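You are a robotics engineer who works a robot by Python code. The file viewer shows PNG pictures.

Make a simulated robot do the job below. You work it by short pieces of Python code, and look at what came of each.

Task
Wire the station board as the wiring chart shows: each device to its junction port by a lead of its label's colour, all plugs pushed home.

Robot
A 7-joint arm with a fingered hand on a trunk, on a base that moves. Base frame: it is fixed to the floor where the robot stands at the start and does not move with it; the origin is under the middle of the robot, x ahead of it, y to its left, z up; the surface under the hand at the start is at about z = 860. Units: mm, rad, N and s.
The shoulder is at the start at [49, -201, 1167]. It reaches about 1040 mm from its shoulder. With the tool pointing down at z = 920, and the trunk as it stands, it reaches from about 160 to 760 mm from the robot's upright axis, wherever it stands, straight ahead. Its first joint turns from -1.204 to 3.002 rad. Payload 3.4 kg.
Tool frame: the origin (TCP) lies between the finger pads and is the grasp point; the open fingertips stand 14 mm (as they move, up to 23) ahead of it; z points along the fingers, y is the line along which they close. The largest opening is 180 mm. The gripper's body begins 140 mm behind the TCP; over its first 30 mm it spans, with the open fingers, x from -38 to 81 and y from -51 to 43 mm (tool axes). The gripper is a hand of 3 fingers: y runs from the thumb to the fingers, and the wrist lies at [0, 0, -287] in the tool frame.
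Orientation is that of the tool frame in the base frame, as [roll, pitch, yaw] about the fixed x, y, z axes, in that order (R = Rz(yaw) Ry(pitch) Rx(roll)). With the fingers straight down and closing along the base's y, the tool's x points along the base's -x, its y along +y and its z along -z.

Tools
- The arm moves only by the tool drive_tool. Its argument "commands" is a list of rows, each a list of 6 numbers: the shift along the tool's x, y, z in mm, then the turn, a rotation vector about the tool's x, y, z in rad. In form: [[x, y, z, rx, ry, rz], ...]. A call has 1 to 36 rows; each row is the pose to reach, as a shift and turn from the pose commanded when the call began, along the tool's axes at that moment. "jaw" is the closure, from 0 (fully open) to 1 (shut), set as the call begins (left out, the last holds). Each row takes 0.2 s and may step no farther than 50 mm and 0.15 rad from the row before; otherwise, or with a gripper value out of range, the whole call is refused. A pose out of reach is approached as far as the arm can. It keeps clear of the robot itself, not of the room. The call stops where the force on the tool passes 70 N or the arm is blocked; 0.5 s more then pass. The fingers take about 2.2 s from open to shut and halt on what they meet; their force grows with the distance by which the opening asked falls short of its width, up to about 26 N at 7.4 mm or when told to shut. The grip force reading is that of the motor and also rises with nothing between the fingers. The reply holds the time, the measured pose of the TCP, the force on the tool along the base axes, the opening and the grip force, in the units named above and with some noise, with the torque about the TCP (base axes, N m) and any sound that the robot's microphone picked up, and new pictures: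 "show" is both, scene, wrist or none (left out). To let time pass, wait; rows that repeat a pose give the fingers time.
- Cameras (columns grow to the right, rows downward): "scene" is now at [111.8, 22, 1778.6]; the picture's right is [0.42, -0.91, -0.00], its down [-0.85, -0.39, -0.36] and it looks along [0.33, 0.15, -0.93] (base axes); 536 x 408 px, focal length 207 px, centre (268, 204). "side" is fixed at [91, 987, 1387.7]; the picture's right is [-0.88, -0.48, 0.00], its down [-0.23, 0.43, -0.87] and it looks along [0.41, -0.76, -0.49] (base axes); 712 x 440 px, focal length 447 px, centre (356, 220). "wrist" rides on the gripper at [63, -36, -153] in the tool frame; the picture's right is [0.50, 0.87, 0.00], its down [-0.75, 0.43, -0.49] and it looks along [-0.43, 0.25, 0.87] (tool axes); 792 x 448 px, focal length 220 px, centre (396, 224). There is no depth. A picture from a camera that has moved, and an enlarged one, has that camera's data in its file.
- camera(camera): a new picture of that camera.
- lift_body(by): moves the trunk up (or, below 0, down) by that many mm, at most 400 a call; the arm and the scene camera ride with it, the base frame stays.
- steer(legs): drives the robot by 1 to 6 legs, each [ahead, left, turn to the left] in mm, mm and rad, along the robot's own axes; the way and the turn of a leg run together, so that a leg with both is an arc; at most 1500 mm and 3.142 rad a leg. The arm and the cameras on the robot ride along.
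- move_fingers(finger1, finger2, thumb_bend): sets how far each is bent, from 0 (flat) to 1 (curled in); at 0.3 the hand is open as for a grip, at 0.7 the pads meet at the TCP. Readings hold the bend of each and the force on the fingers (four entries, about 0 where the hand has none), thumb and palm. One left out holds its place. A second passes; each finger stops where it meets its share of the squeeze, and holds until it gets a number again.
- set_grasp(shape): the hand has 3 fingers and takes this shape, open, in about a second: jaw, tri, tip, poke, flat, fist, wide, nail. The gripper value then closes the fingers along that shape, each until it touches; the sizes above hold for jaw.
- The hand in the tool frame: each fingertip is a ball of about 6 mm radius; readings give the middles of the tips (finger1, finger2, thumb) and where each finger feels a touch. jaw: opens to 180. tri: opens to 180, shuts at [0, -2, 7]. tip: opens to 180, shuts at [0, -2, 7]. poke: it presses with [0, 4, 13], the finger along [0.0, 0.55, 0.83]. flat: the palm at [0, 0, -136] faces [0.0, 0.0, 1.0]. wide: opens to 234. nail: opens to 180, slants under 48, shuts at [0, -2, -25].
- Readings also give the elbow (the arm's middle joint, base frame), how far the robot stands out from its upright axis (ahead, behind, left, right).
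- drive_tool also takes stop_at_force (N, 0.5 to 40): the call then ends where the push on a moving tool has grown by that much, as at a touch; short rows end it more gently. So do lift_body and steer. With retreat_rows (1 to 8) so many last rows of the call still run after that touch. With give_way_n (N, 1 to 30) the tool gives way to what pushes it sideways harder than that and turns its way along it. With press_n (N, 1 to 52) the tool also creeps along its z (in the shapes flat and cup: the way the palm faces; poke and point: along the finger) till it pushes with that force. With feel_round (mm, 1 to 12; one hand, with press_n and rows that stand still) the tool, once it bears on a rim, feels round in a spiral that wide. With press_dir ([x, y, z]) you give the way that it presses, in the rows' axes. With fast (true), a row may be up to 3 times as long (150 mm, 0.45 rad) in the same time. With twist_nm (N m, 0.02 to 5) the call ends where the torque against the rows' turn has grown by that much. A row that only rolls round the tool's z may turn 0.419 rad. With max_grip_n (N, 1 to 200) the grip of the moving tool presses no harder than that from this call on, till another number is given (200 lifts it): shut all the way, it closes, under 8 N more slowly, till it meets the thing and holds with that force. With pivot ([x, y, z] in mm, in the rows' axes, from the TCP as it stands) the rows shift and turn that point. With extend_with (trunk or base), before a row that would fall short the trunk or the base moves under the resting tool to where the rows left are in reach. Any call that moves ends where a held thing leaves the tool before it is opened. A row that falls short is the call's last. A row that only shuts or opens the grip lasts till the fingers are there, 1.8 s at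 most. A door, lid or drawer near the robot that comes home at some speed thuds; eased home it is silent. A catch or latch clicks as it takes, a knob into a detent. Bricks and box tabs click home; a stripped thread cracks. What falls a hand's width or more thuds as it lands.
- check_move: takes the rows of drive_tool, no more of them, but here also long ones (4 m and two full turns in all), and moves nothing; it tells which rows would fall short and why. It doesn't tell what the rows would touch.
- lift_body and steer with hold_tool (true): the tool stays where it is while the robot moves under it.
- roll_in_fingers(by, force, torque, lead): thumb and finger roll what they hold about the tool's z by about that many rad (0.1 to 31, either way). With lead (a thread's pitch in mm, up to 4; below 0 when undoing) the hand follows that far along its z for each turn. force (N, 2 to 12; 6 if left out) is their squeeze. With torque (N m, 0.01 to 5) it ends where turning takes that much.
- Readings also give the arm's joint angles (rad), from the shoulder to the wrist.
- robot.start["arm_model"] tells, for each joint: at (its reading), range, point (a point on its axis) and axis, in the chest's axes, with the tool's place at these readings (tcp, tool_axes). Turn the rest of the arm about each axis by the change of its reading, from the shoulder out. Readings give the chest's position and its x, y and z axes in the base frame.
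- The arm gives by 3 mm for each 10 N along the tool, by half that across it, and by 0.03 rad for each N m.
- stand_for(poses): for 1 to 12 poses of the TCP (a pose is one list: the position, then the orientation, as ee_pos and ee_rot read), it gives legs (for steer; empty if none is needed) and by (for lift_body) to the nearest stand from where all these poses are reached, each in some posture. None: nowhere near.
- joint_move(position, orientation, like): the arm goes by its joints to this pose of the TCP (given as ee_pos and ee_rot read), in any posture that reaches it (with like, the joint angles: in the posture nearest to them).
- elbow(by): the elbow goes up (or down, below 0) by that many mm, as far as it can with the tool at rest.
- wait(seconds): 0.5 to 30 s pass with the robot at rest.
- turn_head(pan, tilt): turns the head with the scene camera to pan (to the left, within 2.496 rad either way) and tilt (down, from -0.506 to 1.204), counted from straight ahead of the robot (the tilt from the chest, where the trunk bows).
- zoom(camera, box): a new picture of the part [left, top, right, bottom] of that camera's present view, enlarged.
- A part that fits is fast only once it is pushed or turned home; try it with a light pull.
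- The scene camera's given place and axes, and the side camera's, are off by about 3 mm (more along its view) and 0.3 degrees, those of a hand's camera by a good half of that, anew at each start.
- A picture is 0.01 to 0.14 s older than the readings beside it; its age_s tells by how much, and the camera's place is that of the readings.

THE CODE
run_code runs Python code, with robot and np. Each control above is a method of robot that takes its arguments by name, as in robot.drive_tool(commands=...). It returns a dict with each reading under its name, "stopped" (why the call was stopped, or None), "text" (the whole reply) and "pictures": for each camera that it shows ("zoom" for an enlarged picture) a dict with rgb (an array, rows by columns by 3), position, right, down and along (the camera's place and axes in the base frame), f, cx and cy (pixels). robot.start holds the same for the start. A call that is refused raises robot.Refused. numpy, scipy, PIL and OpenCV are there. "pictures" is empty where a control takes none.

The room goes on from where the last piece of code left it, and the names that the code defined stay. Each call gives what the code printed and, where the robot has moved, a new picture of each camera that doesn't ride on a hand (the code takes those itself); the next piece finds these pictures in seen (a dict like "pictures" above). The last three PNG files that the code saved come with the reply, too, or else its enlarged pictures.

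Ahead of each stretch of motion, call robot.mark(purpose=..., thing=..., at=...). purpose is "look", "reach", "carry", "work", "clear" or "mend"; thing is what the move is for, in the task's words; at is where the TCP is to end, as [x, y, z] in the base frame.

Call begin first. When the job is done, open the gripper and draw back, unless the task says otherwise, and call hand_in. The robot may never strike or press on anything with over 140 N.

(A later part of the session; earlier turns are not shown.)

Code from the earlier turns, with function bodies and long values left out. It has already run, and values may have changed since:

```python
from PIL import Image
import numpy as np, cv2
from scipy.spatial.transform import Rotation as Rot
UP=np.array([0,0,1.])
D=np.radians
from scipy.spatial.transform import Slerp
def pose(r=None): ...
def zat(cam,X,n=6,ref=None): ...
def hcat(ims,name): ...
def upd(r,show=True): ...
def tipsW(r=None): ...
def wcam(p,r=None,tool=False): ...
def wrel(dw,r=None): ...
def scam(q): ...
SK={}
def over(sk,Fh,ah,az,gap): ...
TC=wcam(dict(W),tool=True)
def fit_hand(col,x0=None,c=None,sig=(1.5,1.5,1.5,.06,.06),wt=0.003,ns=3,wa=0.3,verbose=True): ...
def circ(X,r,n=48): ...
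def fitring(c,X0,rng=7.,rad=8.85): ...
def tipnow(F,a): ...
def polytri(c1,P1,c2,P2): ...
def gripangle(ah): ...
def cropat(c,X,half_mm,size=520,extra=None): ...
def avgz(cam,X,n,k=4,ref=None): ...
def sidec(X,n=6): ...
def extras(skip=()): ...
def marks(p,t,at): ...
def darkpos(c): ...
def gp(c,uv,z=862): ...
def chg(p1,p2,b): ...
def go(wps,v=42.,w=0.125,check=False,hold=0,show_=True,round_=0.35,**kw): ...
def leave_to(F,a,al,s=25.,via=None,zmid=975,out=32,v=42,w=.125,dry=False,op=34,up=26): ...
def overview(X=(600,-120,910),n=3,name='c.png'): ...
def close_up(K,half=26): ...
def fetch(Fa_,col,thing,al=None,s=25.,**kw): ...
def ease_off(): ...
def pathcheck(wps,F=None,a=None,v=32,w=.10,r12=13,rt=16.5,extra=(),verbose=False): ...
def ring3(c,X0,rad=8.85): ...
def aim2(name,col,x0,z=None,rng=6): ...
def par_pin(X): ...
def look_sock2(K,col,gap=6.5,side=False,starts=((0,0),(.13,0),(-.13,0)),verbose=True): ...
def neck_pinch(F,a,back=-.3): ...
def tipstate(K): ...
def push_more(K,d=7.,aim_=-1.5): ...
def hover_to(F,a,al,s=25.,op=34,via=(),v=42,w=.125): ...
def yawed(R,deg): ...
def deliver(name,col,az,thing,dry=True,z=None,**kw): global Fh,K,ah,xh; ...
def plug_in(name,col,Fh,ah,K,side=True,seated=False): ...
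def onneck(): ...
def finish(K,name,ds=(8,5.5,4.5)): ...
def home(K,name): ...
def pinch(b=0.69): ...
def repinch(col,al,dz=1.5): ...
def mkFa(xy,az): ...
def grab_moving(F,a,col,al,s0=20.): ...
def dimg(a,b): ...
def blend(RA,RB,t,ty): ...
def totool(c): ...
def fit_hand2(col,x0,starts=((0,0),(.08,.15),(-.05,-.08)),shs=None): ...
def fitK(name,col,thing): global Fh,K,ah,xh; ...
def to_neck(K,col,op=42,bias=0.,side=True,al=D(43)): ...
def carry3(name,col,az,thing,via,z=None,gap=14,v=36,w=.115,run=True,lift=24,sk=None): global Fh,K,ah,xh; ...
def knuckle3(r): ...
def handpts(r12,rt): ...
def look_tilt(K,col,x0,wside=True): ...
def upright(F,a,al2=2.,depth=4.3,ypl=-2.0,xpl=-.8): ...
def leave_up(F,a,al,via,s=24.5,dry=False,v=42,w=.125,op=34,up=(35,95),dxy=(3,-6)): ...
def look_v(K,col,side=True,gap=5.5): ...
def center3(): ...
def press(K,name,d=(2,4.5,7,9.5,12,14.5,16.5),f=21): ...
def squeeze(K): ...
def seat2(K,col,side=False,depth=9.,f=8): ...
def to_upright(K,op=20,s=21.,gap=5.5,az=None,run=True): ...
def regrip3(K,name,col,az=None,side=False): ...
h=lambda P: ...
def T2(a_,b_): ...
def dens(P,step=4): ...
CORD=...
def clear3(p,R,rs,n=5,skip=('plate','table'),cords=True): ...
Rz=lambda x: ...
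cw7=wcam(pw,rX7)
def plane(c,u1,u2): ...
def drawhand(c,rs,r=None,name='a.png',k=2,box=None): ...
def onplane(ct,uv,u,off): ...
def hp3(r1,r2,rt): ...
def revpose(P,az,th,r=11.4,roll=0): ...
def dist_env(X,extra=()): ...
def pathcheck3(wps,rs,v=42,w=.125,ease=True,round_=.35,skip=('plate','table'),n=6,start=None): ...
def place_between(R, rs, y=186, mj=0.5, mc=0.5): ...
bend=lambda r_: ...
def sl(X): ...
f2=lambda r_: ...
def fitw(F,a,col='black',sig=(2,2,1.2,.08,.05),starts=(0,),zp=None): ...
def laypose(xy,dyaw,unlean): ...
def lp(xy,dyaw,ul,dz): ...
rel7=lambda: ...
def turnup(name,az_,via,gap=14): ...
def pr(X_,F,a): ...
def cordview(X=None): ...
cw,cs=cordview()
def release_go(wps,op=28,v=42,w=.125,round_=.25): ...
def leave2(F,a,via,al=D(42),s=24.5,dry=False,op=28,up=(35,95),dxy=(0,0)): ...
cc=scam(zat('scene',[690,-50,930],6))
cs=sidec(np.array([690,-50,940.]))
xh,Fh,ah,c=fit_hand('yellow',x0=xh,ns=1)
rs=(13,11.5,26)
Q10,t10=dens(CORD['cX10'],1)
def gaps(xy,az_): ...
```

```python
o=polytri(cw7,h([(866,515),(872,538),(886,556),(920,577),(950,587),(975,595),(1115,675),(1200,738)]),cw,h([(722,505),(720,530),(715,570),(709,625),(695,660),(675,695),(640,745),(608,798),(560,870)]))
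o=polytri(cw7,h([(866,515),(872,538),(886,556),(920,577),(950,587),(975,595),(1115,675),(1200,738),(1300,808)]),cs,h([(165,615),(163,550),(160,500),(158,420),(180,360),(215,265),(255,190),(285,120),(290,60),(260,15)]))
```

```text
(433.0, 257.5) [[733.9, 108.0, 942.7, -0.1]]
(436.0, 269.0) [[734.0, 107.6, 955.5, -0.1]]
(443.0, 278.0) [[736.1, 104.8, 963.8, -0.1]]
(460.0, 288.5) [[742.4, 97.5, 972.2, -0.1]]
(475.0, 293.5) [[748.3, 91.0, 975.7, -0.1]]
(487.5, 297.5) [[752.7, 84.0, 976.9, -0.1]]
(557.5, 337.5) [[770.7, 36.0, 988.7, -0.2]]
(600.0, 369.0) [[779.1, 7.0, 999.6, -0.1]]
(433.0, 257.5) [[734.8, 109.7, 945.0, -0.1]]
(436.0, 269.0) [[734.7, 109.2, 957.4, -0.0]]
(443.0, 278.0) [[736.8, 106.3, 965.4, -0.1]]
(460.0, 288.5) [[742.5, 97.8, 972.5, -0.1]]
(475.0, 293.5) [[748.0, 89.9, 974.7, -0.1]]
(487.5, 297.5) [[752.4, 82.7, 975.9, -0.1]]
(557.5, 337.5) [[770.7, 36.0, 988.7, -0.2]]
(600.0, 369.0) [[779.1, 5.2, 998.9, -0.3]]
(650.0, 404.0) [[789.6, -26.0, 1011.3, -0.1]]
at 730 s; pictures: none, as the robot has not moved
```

```python
CORD['cX8']=[(736.5,108,941),(735,108,956),(737,105,965),(742,98,972),(752,83,976),(762,60,982),(771,36,989),(779,6,999),(790,-26,1011),(805,-50,1015)]
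def plugclear(p,R,n=3):
    X=p+np.array([Fh+s_*ah for s_ in (-7,0,8,16,24,31,40)])@R.T; rad=np.array([2.5,7.2,7.2,6.9,6.9,6.9,3.9]); res=[]
    for k,c in CORD.items():
        Q,t=dens(c,2); dd=np.linalg.norm(X[:,None]-Q[None],axis=2)-2.2-rad[:,None]; i,j=np.unravel_index(np.argmin(dd),dd.shape); res.append((round(float(dd[i,j]),1),k+'@%d'%t[j],int(i)))
    for k,d in dist_env(X,extras()).items():
        if k not in('table',): res.append((round(float((d-rad).min()),1),k,int(np.argmin(d-rad))))
    return sorted(res)[:n]
pp,RR=pose(); p,R=over([750.5,71.5,963],Fh,ah,D(238),0); print(p)
wps=[(pp+[4,0,24],blend(RR,R,.03,0)),(np.array([410,175,960.]),blend(RR,R,.3,.25)),(np.array([550,130,1015.]),blend(RR,R,.66,.66)),(np.array([670,85,1015.]),blend(RR,R,.94,.94)),(p+[-28,-8,5],R),(p,R)]
pl=pathcheck3(wps,rs,v=36,w=.115,n=7); print([plugclear(*q,1)[0] for q in pl[-6:]])
for dz in (15,30,40,51): q=over([750.5,71.5,963-dz],Fh,ah,D(238+7*max(0,dz-20)/31),0); print(dz,clear3(*q,rs,5),plugclear(*q,2))
```

```text
[ 745.34   61.7  1000.82]
19 rows; [(9.1, 'cX8@80', 'f2_0', 0.99), (14.7, 'cX10@32', 'th_0', 0.99), (26.4, 'cX4@120', 'th_4', 0.93), (29.0, 'cX5@28', 'th_5', 0.94), (35.7, 'plugX10', 'th_0', 0.99), (41.2, 'plugX4', 'th_0', 0.91), (44.7, 'plugX5', 'th_1', 0.93)] every row is in reach
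[(65.7, 'cX4@14', 1), (43.9, 'cX4@14', 1), (27.9, 'cX4@14', 0), (24.3, 'cX10@62', 0), (7.4, 'cX8@62', 1), (-3.0, 'cX8@66', 2)]
15 [(-5.0, 'cX8@76', 'f2_0'), (2.8, 'cX10@36', 'th_0'), (22.8, 'plugX10', 'th_0'), (27.5, 'cX4@124', 'th_8'), (28.2, 'cX5@28', 'th_8')] [(-2.4, 'cX8@66', 4), (4.2, 'cX10@54', 1)]
30 [(-4.7, 'cX8@84', 'f2_2'), (3.5, 'cX10@40', 'th_0'), (10.4, 'plugX10', 'th_1'), (21.1, 'cX4@136', 'th_10'), (22.6, 'cX5@36', 'th_10')] [(-1.5, 'cX8@64', 5), (4.1, 'cX10@56', 2)]
40 [(-0.2, 'cX8@92', 'f2_4'), (1.1, 'cX10@60', 'f1_0'), (3.2, 'plugX10', 'th_2'), (18.3, 'cX4@148', 'th_12'), (20.5, 'cX5@48', 'th_11')] [(2.2, 'cX8@64', 6), (4.2, 'cX10@54', 4)]
51 [(-3.9, 'cX10@64', 'f1_1'), (-1.9, 'plugX10', 'th_2'), (1.4, 'cX8@104', 'f2_7'), (17.4, 'cX4@148', 'th_12'), (18.8, 'cX5@56', 'th_12')] [(4.1, 'cX10@54', 5), (11.4, 'cX8@60', 6)]
at 733 s; pictures: scene, side
```

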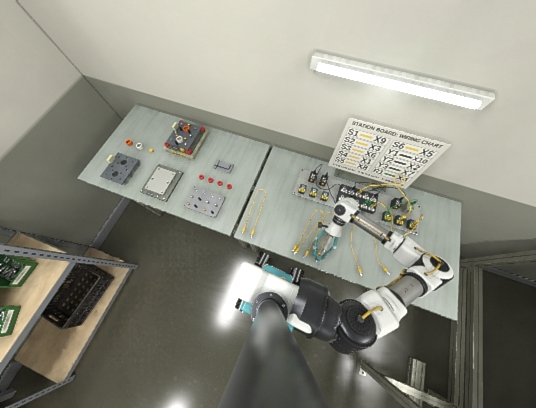

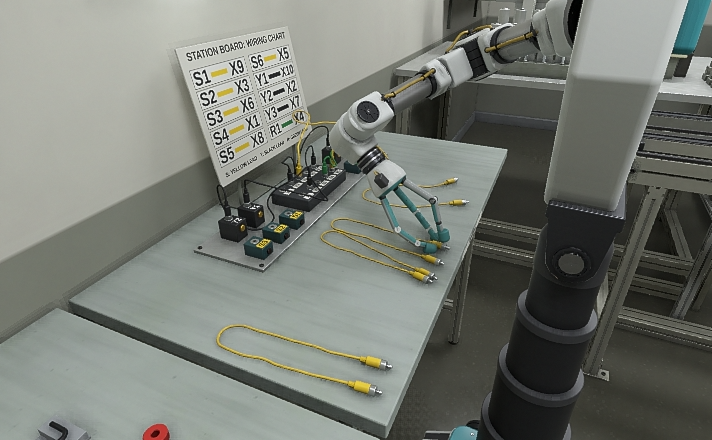

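```python
marks('carry','yellow plug to X9',p-UP*64)
r=upd(robot.move_fingers(thumb_bend=bend(26))); print(gripangle(ah))
r=go(wps,v=36,w=.115); print('grip',gripangle(ah))
cw2,cs2=cordview(pose()[0]-UP*60)
cc2=scam(zat('scene',[720,70,960],6)); Image.fromarray((255*(cc2['rgb']/255.)**.8).astype(np.uint8)).resize((1072,816),Image.LANCZOS).save('c.png')
```

```text
t 734.0 stop: None | p [328.5, 191.7, 877.4] F [0.7, -0.5, 2.4] M [0.05, 0.0, 0.03] open 19.6 grip 5.9 
   ff [6.8, 4.8, 0.0, 0.0, 0.0, 0.1] tips [[13.2, 4.8, 9.3], [-9.9, 5.2, 8.5], [0.6, -27.0, 7.2]] q [1.143, 0.784, -1.637, 1.963, 1.925, -1.623, 1.232]
   >> ['mean force: [0.55, 0.21, 2.43]', 'touch: [[8.4, 6.9, 11.4], [-5.1, 5.3, 9.1], -]', 'stops so far: 1']
(19.5, 23.1)
t 738.3 stop: None | p [745.3, 62.1, 1000.5] F [0.1, 0.1, -1.1] M [-0.01, 0.03, 0.01] open 20.3 grip 4.3 
   ff [4.2, 4.3, 0.1, 0.0, 0.0, 0.1] tips [[14.3, 6.3, 10.7], [-7.7, 6.2, 7.9], [0.6, -27.0, 7.2]] q [1.26, 1.049, -1.326, 1.569, 1.813, -0.991, -0.621]
   >> ['touch: [[10.6, 6.7, 10.1], [-3.4, 6.8, 8.9], -]', "joints allow a turn about the tool's z of: [3.665, -2.269]", 'stops so far: 1']
grip (7.4, 22.2)
at 739 s; pictures: scene, side, a.png, b.png, c.png
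```

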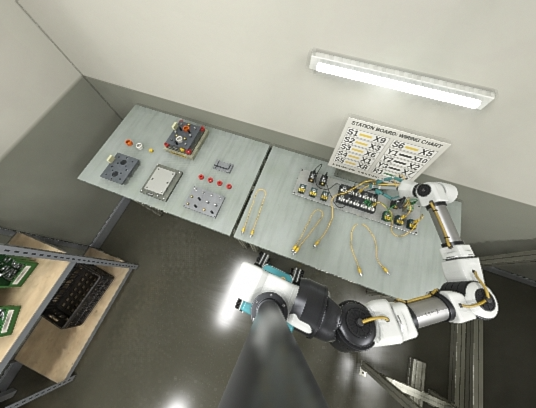

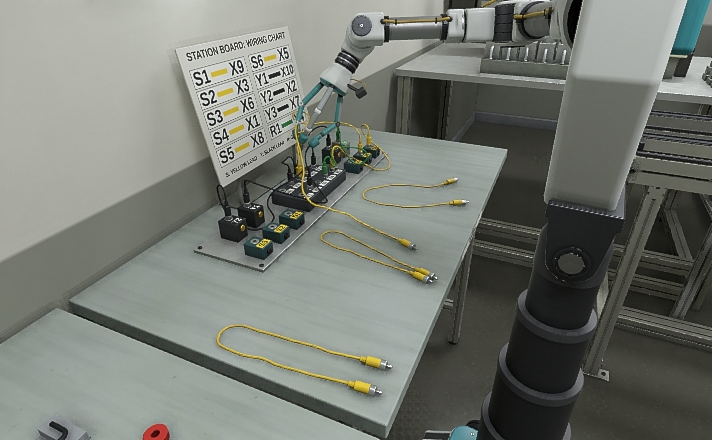

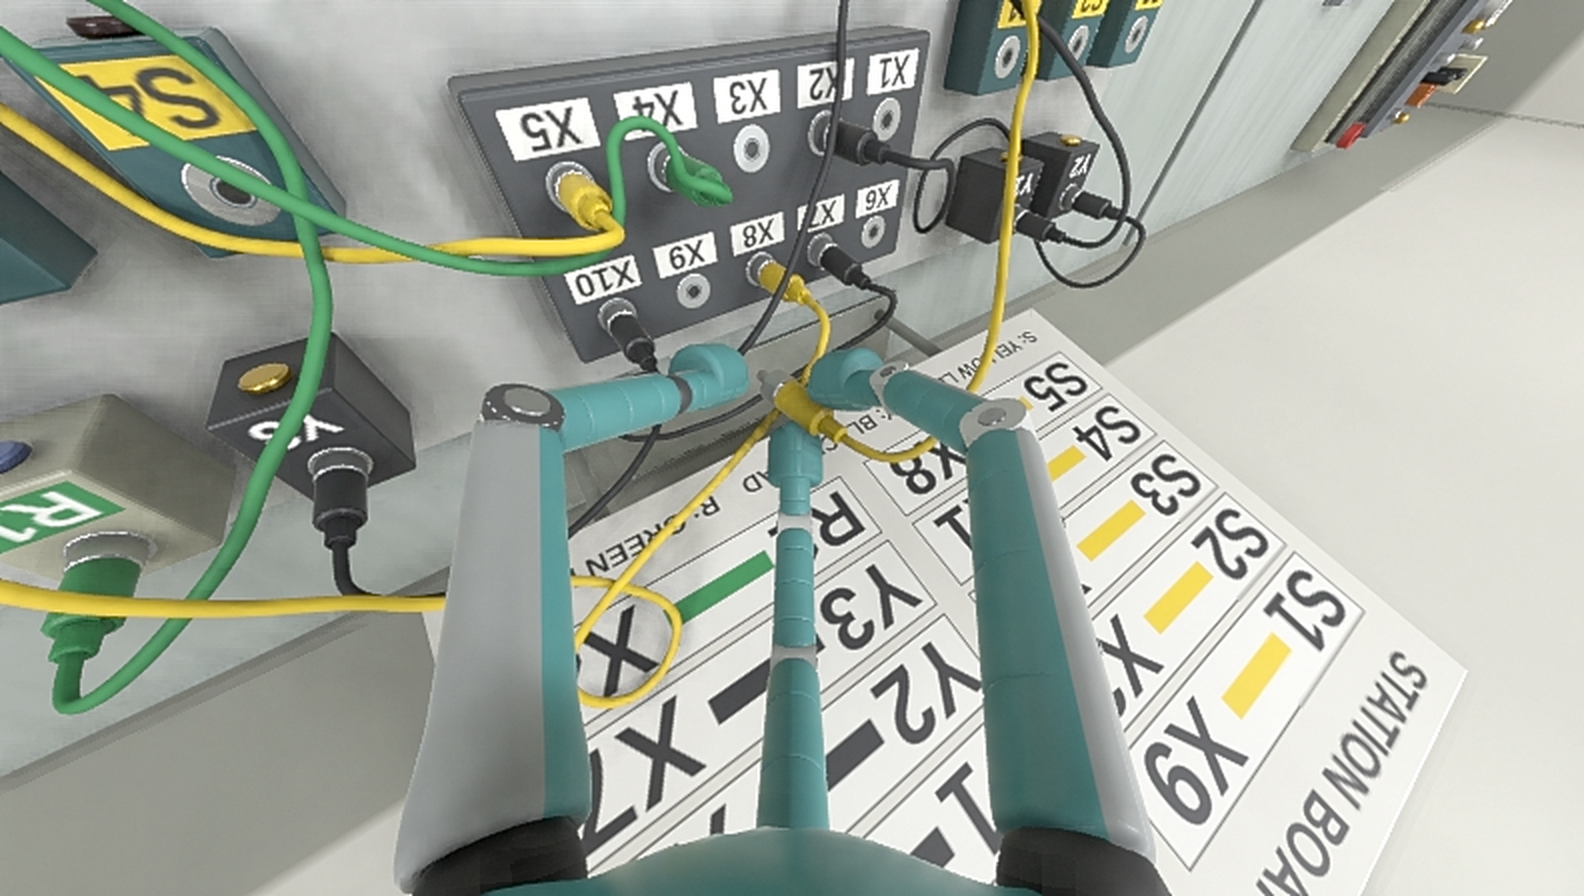

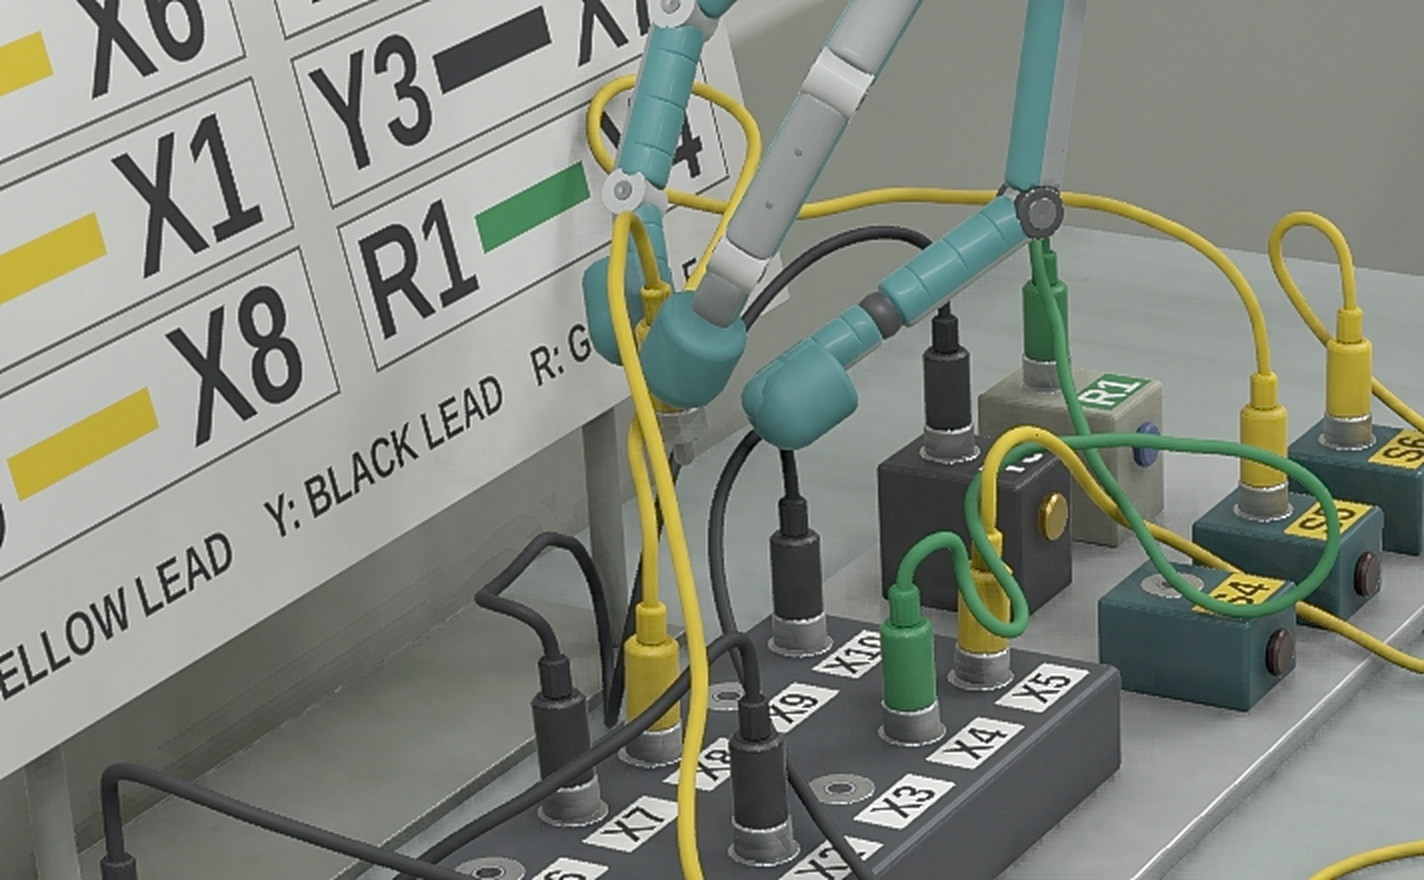

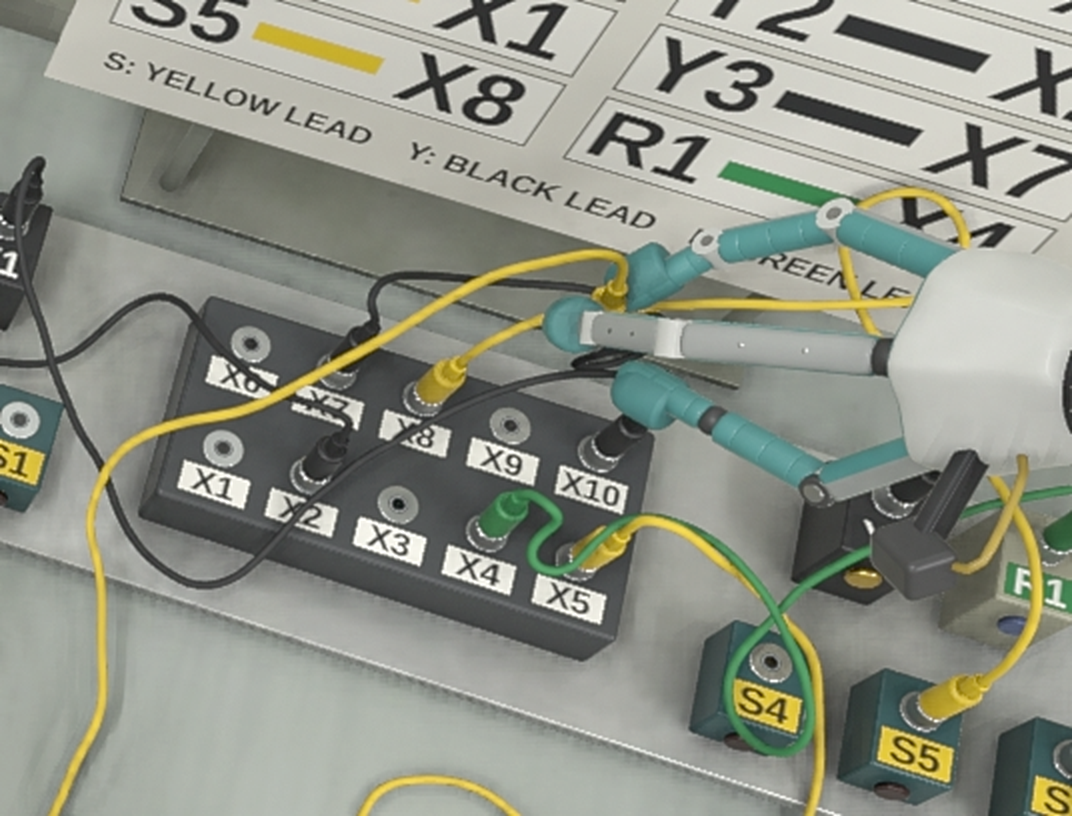

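```python
xh,Fh,ah=fit_hand2('yellow',[3.3,6.5,9.5,0,D(45)],starts=((0,0),(.12,.1),(-.1,.12),(.1,-.05)))
pp,RR=pose(); print('tip',tipnow(Fh,ah),'axis',RR@ah)
ck=wcam(avgz('wrist',RR.T@(SK['X9']-pp),6,k=2,ref=TC)); K,s1=fitring(ck,SK['X9'],5); print(K,s1,ring3(ck,K))
o=polytri(cw2,h([(843,60),(835,150),(815,220),(790,275),(765,320),(745,345)]),cw,h([(560,690),(598,660),(625,635),(650,585),(668,520),(675,440),(672,360),(662,290),(640,220),(618,160),(604,90)]))
```

```text
[ 2.4  7.3 10.4] [-6.6 44.8] [-1.6 -1.1] tip [ -1.5 -16.2  34. ] sc 0.827
[ 2.4  7.2 10.4] [-7.3 43.1] [-1.1 -1.3] tip [ -1.8 -15.5  34.7] sc 0.818
[ 2.5  7.1 10.1] [-7.2 43.2] [-1.5 -0.8] tip [ -1.7 -15.7  34.3] sc 0.818
[3.4 8.9 6.4] [-13.5  22.6] [ 0.7 -4.5] tip [-4.4 -3.7 36.4] sc 0.811
tip [749.58  69.14 963.76] axis [0.   0.14 0.99]
[741.2  69.9 898.9] 1.2924927473068237 (array([741.21,  69.84, 898.9 ]), np.float64(8.927088624088986), 116)
(421.5, 30.0) [[652.5, 145.8, 906.7, -0.1]]
(417.5, 75.0) [[680.0, 132.3, 923.9, -0.0]]
(407.5, 110.0) [[701.9, 114.8, 936.3, -0.3]]
(395.0, 137.5) [[719.0, 96.5, 945.1, -0.3]]
(382.5, 160.0) [[731.5, 78.6, 953.5, -0.2]]
(372.5, 172.5) [[738.1, 66.4, 956.9, -0.1]]
at 739 s; pictures: a.png
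```

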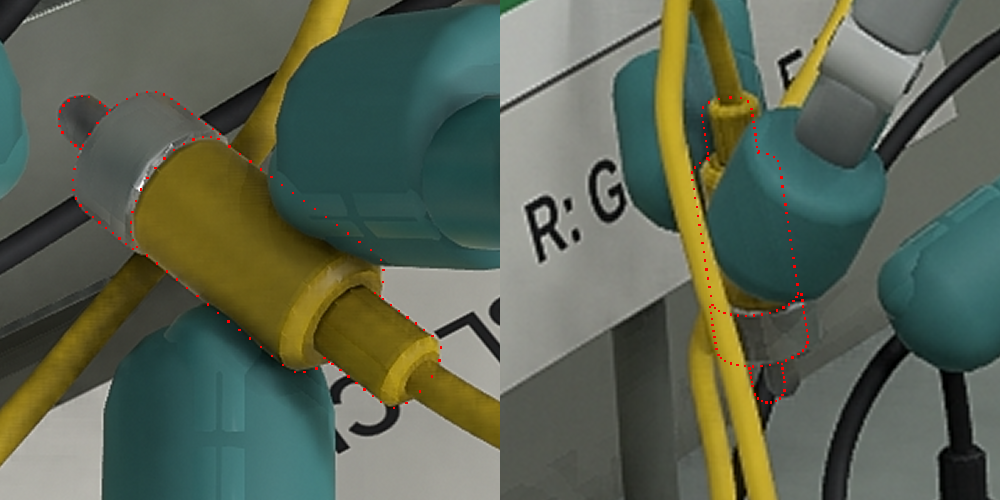

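```python
Q10=Q10+[1.0,1.0,2.]
def behind(X):
    m=(t10>20)&(t10<110); q=Q10[m,:2]; tn=np.gradient(q,axis=0); tn/=np.linalg.norm(tn,axis=1)[:,None]; nn=np.c_[tn[:,1],-tn[:,0]]; i=np.argmin(np.linalg.norm(q-X[:2],axis=1)); return round(float((X[:2]-q[i])@nn[i]),1)
print('tips behind cord',[behind(t) for t in tipsW()],'plug',[behind(pp+RR@(Fh+s_*ah)) for s_ in (-7,0,24)])
rs=(15.6,9.9,27)
for az_ in (238,242,246): print(az_,clear3(*over(K,Fh,ah,D(az_),-3),rs,6,skip=('plate','table')))
d=np.array([1.5,1.5,-32]); print(clear3(pp+d,RR,rs,4))
r=upd(robot.drive_tool(commands=[wrel(d*[min(1,3*k),min(1,3*k),k]) for k in (.1,.24,.4,.56,.72,.87,1)],stop_at_force=3)); print(gripangle(ah))
pp,RR=pose(); cw3=wcam(avgz('wrist',Fh+10*ah,2.5,k=1,ref=TC)); cs3=sidec(pp-UP*20)
hcat([cropat(cw3,pp-UP*15,65,750),cropat(cs3,pp-UP*15,65,750)],'a.png')
```

```text
tips behind cord [5.5, 15.8, -11.0] plug [10.2, 10.5, 11.8]
238 [(-7.5, 'cX5@68', 'th_14'), (-2.5, 'cX4@164', 'th_15'), (-0.1, 'cX8@140', 'f2_13'), (1.8, 'cX10@72', 'f1_2'), (3.0, 'J', 'th_0'), (8.8, 'plugX5', 'th_6')]
242 [(-4.6, 'cX8@136', 'f2_13'), (-1.0, 'cX5@72', 'th_14'), (2.9, 'cX10@72', 'f1_2'), (3.0, 'J', 'th_0'), (5.0, 'cX4@164', 'th_15'), (8.0, 'plugX10', 'th_1')]
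246 [(-7.1, 'cX8@136', 'f2_13'), (3.0, 'J', 'th_0'), (3.9, 'cX10@68', 'f1_2'), (5.4, 'plugX10', 'th_2'), (6.3, 'cX5@76', 'th_14'), (12.8, 'cX4@164', 'th_15')]
[(-4.0, 'cX8@88', 'f2_3'), (5.0, 'cX10@40', 'th_0'), (9.8, 'plugX10', 'th_1'), (17.6, 'cX4@136', 'th_11')]
t 742.1 stop: None | p [747.2, 63.2, 969.6] F [-0.4, -0.5, 0.2] M [0.02, 0.0, 0.0] open 20.2 grip 4.2 
   ff [4.3, 4.2, 0.1, 0.0, 0.0, 0.0] tips [[14.3, 6.3, 10.7], [-7.7, 6.2, 7.9], [0.6, -27.0, 7.2]] q [1.211, 1.026, -1.33, 1.539, 1.798, -0.949, -0.648]
   >> ['touch: [[10.1, 6.9, 10.0], [-4.3, 7.4, 8.8], -]', "joints allow a turn about the tool's z of: [4.189, -2.269]", 'stops so far: 1']
(10.6, 22.2)
at 742 s; pictures: scene, side, a.png
```

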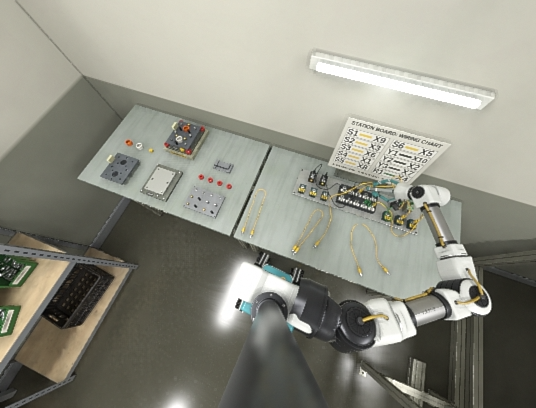

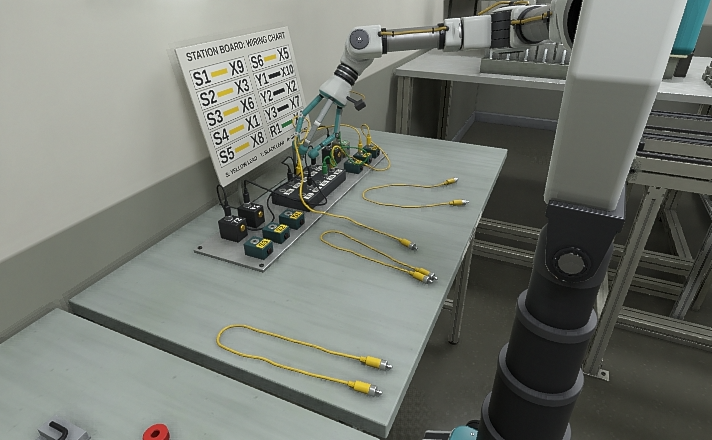

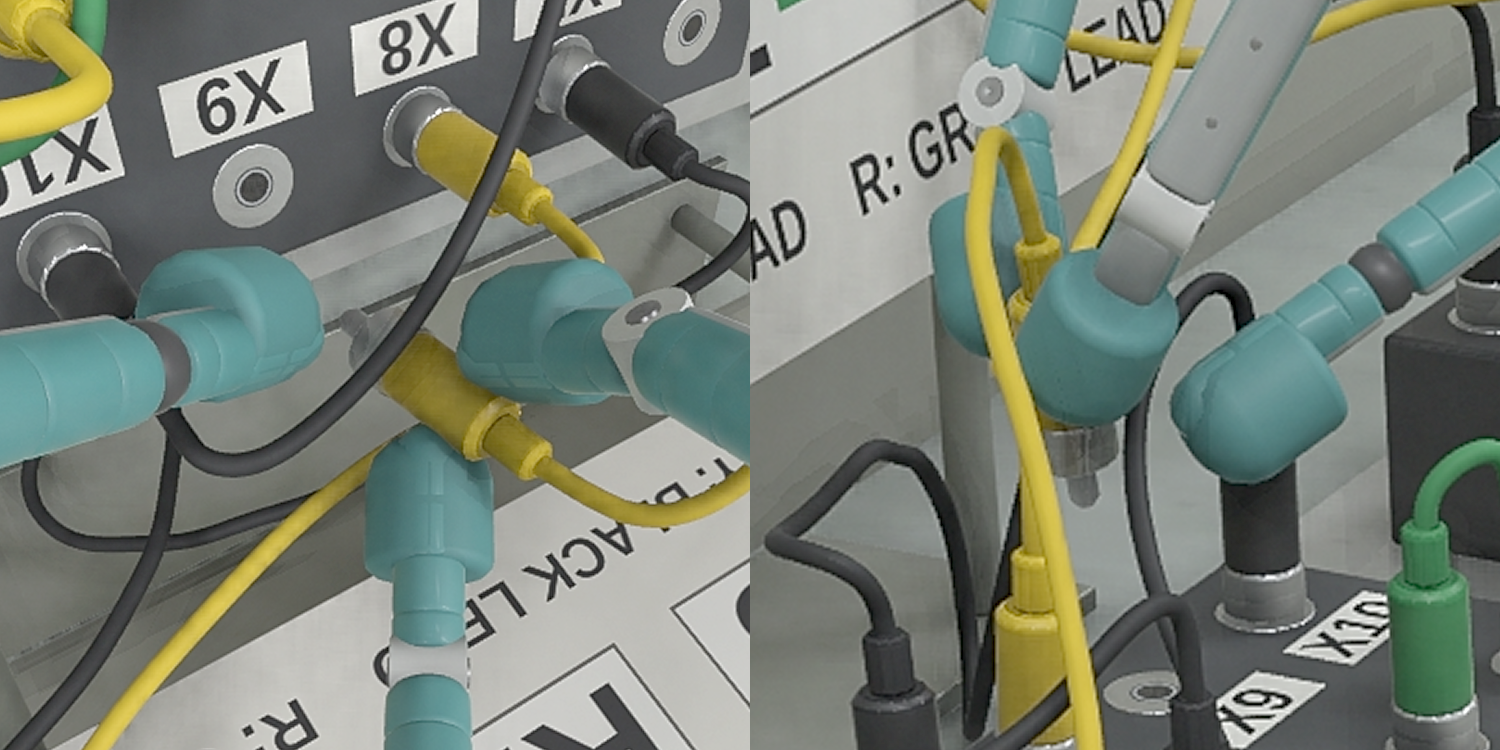

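```python
SK['X9']=K.copy(); xh,Fh,ah,c=fit_hand('yellow',x0=xh,ns=2,wa=1.)
pp,RR=pose(); p,R=over(K,Fh,ah,D(243),12); tp=Fh-9.5*ah
def tipose(X,t): Q=Slerp([0,1],Rot.from_matrix([RR,R]))([t]).as_matrix()[0]; return np.array(X,float)-Q@tp,Q
wps=[tipose([749,71,917],.5),(p,R)]; pathcheck3(wps,rs,v=6,w=.04,round_=.2)
r=go(wps,v=6,w=.04,round_=.2,stop_at_force=4); print(gripangle(ah))
xh,Fh,ah,K=aim2('X9','yellow',xh); pp,RR=pose(); cw3=wcam(avgz('wrist',Fh+10*ah,2.5,k=1,ref=TC)); cs3=sidec(pp-UP*20)
hcat([cropat(cw3,pp-UP*15,65,750),cropat(cs3,pp-UP*15,65,750)],'b.png')
```

```text
hand fit [ 2.34  7.42 10.65] yaw/al [-6.55 45.9 ] s_pinch 24.2 high 1.8 sc 0.328 tip [ -1.49 -16.48  33.81] others [([-5.2, 42.4], 0.263)]
7 rows; [(-9.1, 'cX8@120', 'f2_9', 0.8), (-8.0, 'cX10@64', 'f1_0', 0.75), (1.9, 'cX5@68', 'th_13', 0.95), (2.7, 'plugX10', 'th_2', 0.45), (5.8, 'cX4@156', 'th_13', 0.8), (14.4, 'plugX5', 'th_6', 0.95)] every row is in reach
t 748.8 stop: None | p [737.4, 57.3, 945.9] F [0.4, -0.6, -0.1] M [0.05, -0.05, 0.01] open 20.2 grip 4.2 
   ff [4.4, 4.5, 0.1, 0.0, 0.0, 0.0] tips [[14.3, 6.3, 10.7], [-6.9, 6.8, 8.4], [0.6, -27.0, 7.2]] q [1.112, 0.995, -1.237, 1.347, 2.063, -1.002, -0.988]
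   >> ['touch: [[10.7, 6.6, 10.2], [-3.8, 7.6, 9.3], -]', "joints allow a turn about the tool's z of: [4.363, -2.094]", 'stops so far: 1']
(8.9, 21.3)
hand fit [([2.5, 7.6, 10.2], [-6.8, 46.4], [-1.4, -16.4, 33.2], 0.424), ([2.5, 7.6, 10.3], [-6.9, 46.3], [-1.5, -16.4, 33.3], 0.422)]
ring [734.4  70.4 898.9] 0.48 refined [734.14  70.55 898.9 ] radius 8.80 n 10 -> dz -0.8
tip-socket [ 6.44 -0.73 12.26] axis [-0.  0.  1.]
at 749 s; pictures: scene, side, a.png, b.png
```

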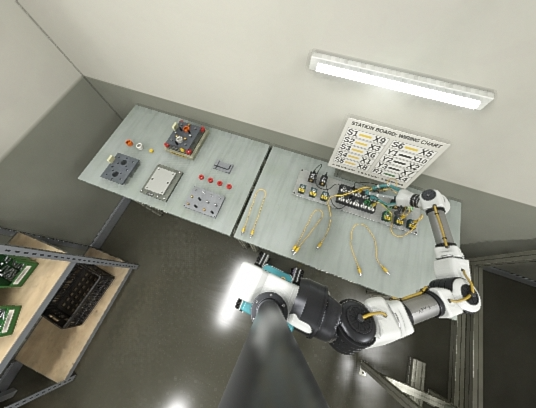

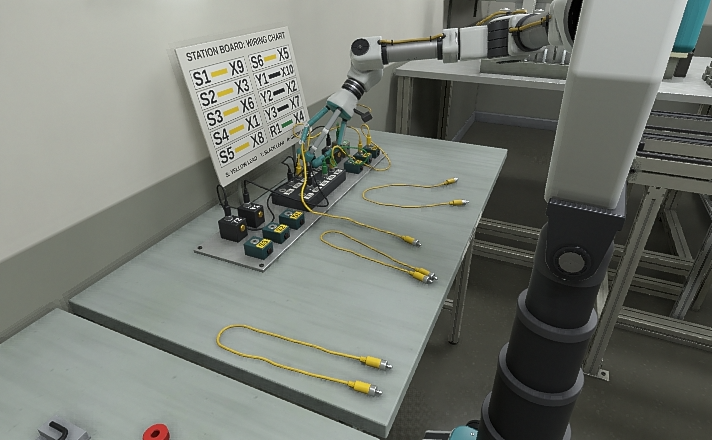

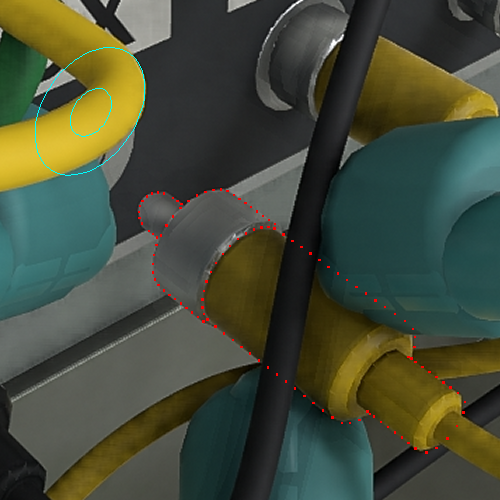

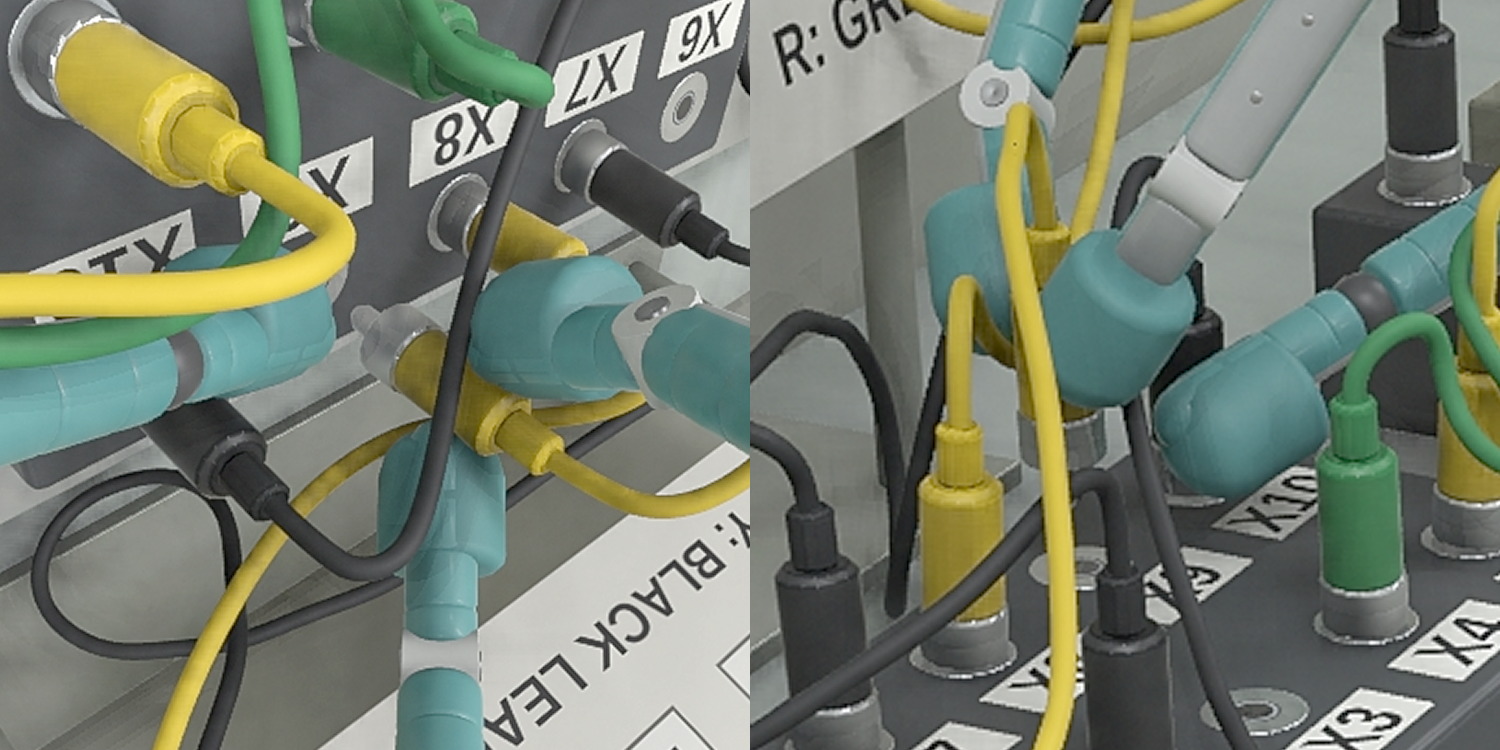

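```python
K=SK['X9'].copy(); ck=wcam(avgz('wrist',RR.T@(K+[0,15,0]-pp),5,k=3,ref=TC))
K8,s8=fitring(ck,K+[-2.6,39.6,0],4); print('X8',K8,s8,ring3(ck,K8)); 
K9,s9=fitring(ck,K,2.); print('X9',K9,s9); print('tip',tipnow(Fh,ah))
hcat([cropat(ck,K+[0,15,0],36,800,extra=[circ(K,8.85),circ(K8,8.85)])],'a.png')
```

```text
X8 [737.5 108.4 898.9] 0.7548186182975769 (array([737.54, 108.46, 898.9 ]), np.float64(8.865788629516898), 51)
X9 [739.9  69.4 898.9] 0.3498765826225281
tip [740.84  69.67 911.16]
at 749 s; pictures: a.png
```

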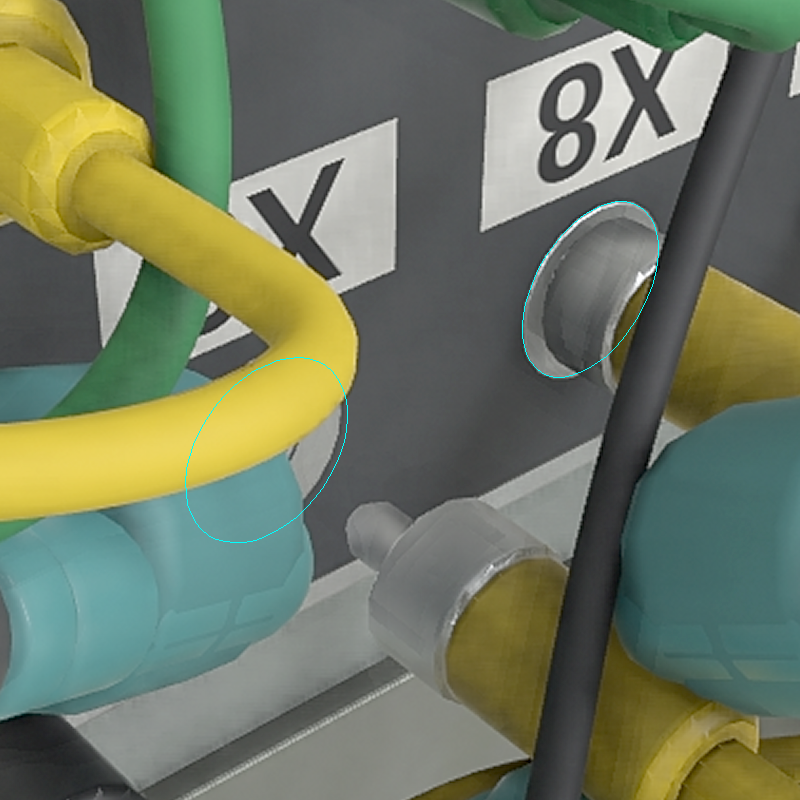

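```python
K=np.array([740.0,69.0,898.9]); ok,F,a=seat2(K,'yellow',side=True,depth=7.5,f=6); print(ok)
pp,RR=pose(); cw3=wcam(avgz('wrist',Fh+10*ah,2.5,k=1,ref=TC)); cs3=sidec(pp-UP*10)
hcat([cropat(cw3,pp,65,750),cropat(cs3,pp,65,750)],'b.png')
```

```text
t 750.7 stop: None | p [736.7, 56.9, 930.5] F [0.1, -0.1, 5.8] M [0.06, -0.03, 0.04] open 20.9 grip 5.4 
   ff [4.9, 4.7, 0.0, 0.1, 0.8, 0.0] tips [[14.0, 6.8, 9.9], [-6.7, 8.6, 8.2], [0.0, -25.7, 7.0]] q [1.08, 0.976, -1.223, 1.306, 2.079, -1.0, -1.03]
   >> ['touch: [[10.2, 7.8, 9.5], [-3.0, 9.0, 9.5], [-3.9, -27.3, 13.6]]', "joints allow a turn about the tool's z of: [4.363, -1.92]", 'stops so far: 1']
tip-socket (rigid) [ 0.08  0.58 -3.03]
  off [0.3 0.2] gap 7.9 tilt [1.8 5. ] neck-K [ 1.7  4.2 45.8] sc 0.775
grip (12.2, 20.8)
False
at 751 s; pictures: scene, side, a.png, b.png
```

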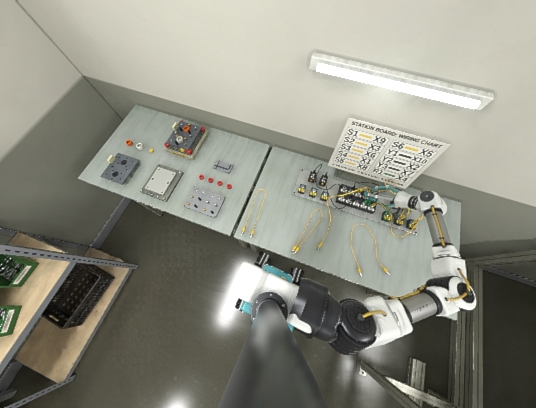

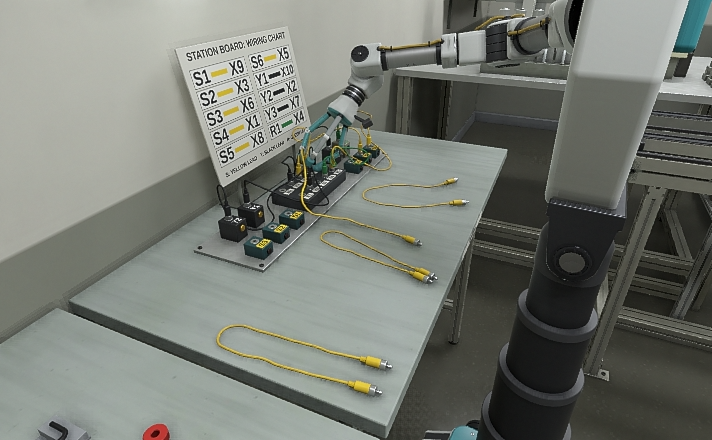

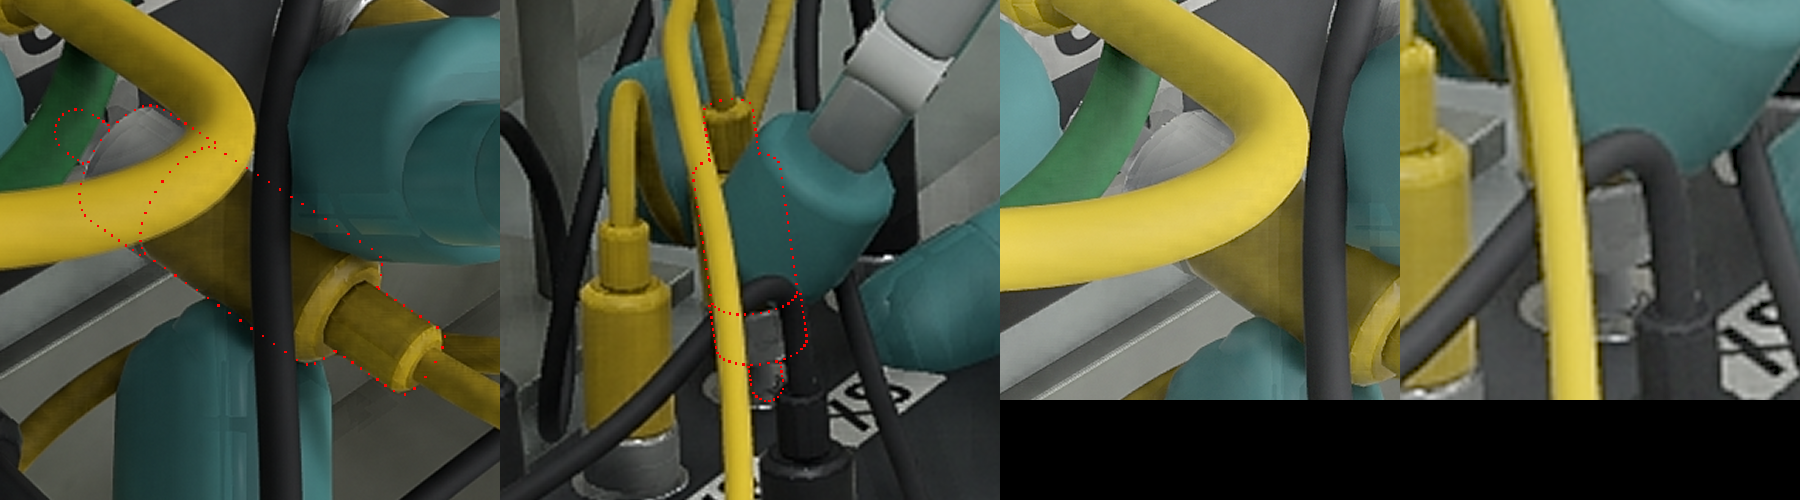

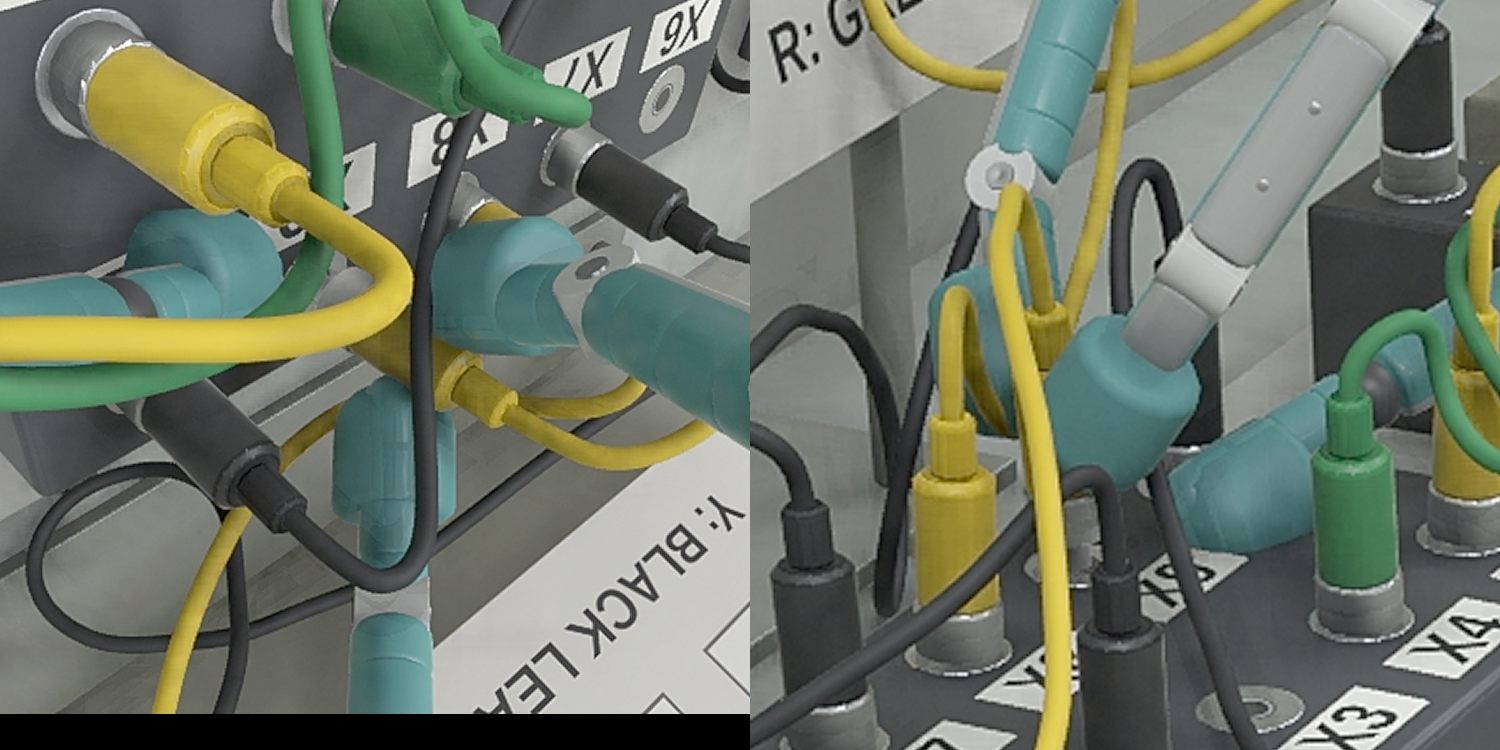

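```python
cs=sidec(K+UP*8); cs['rgb']=np.mean([sidec(K+UP*8)['rgb'] for i in range(6)],0).astype(np.uint8); cs['position']=cs['position']+[-1.4,-2.0,0]
cc=scam(avgz('scene',K+UP*8,6,k=4)); cc['position']=np.array(cc['position'])+[-3.0,7.3,0]
cw3=wcam(avgz('wrist',RR.T@(K-pp),6,k=3,ref=TC))
hcat([cropat(cs,K+UP*8,20,600,extra=[circ(K,8.85),circ(K,3.3)]),cropat(cc,K+UP*8,26,500,extra=[circ(K,8.85)]),cropat(cw3,K+UP*8,20,600,extra=[circ(K,8.85),circ(K+UP*6.3,7.25)])],'a.png')
```

```text
at 751 s; pictures: a.png
```

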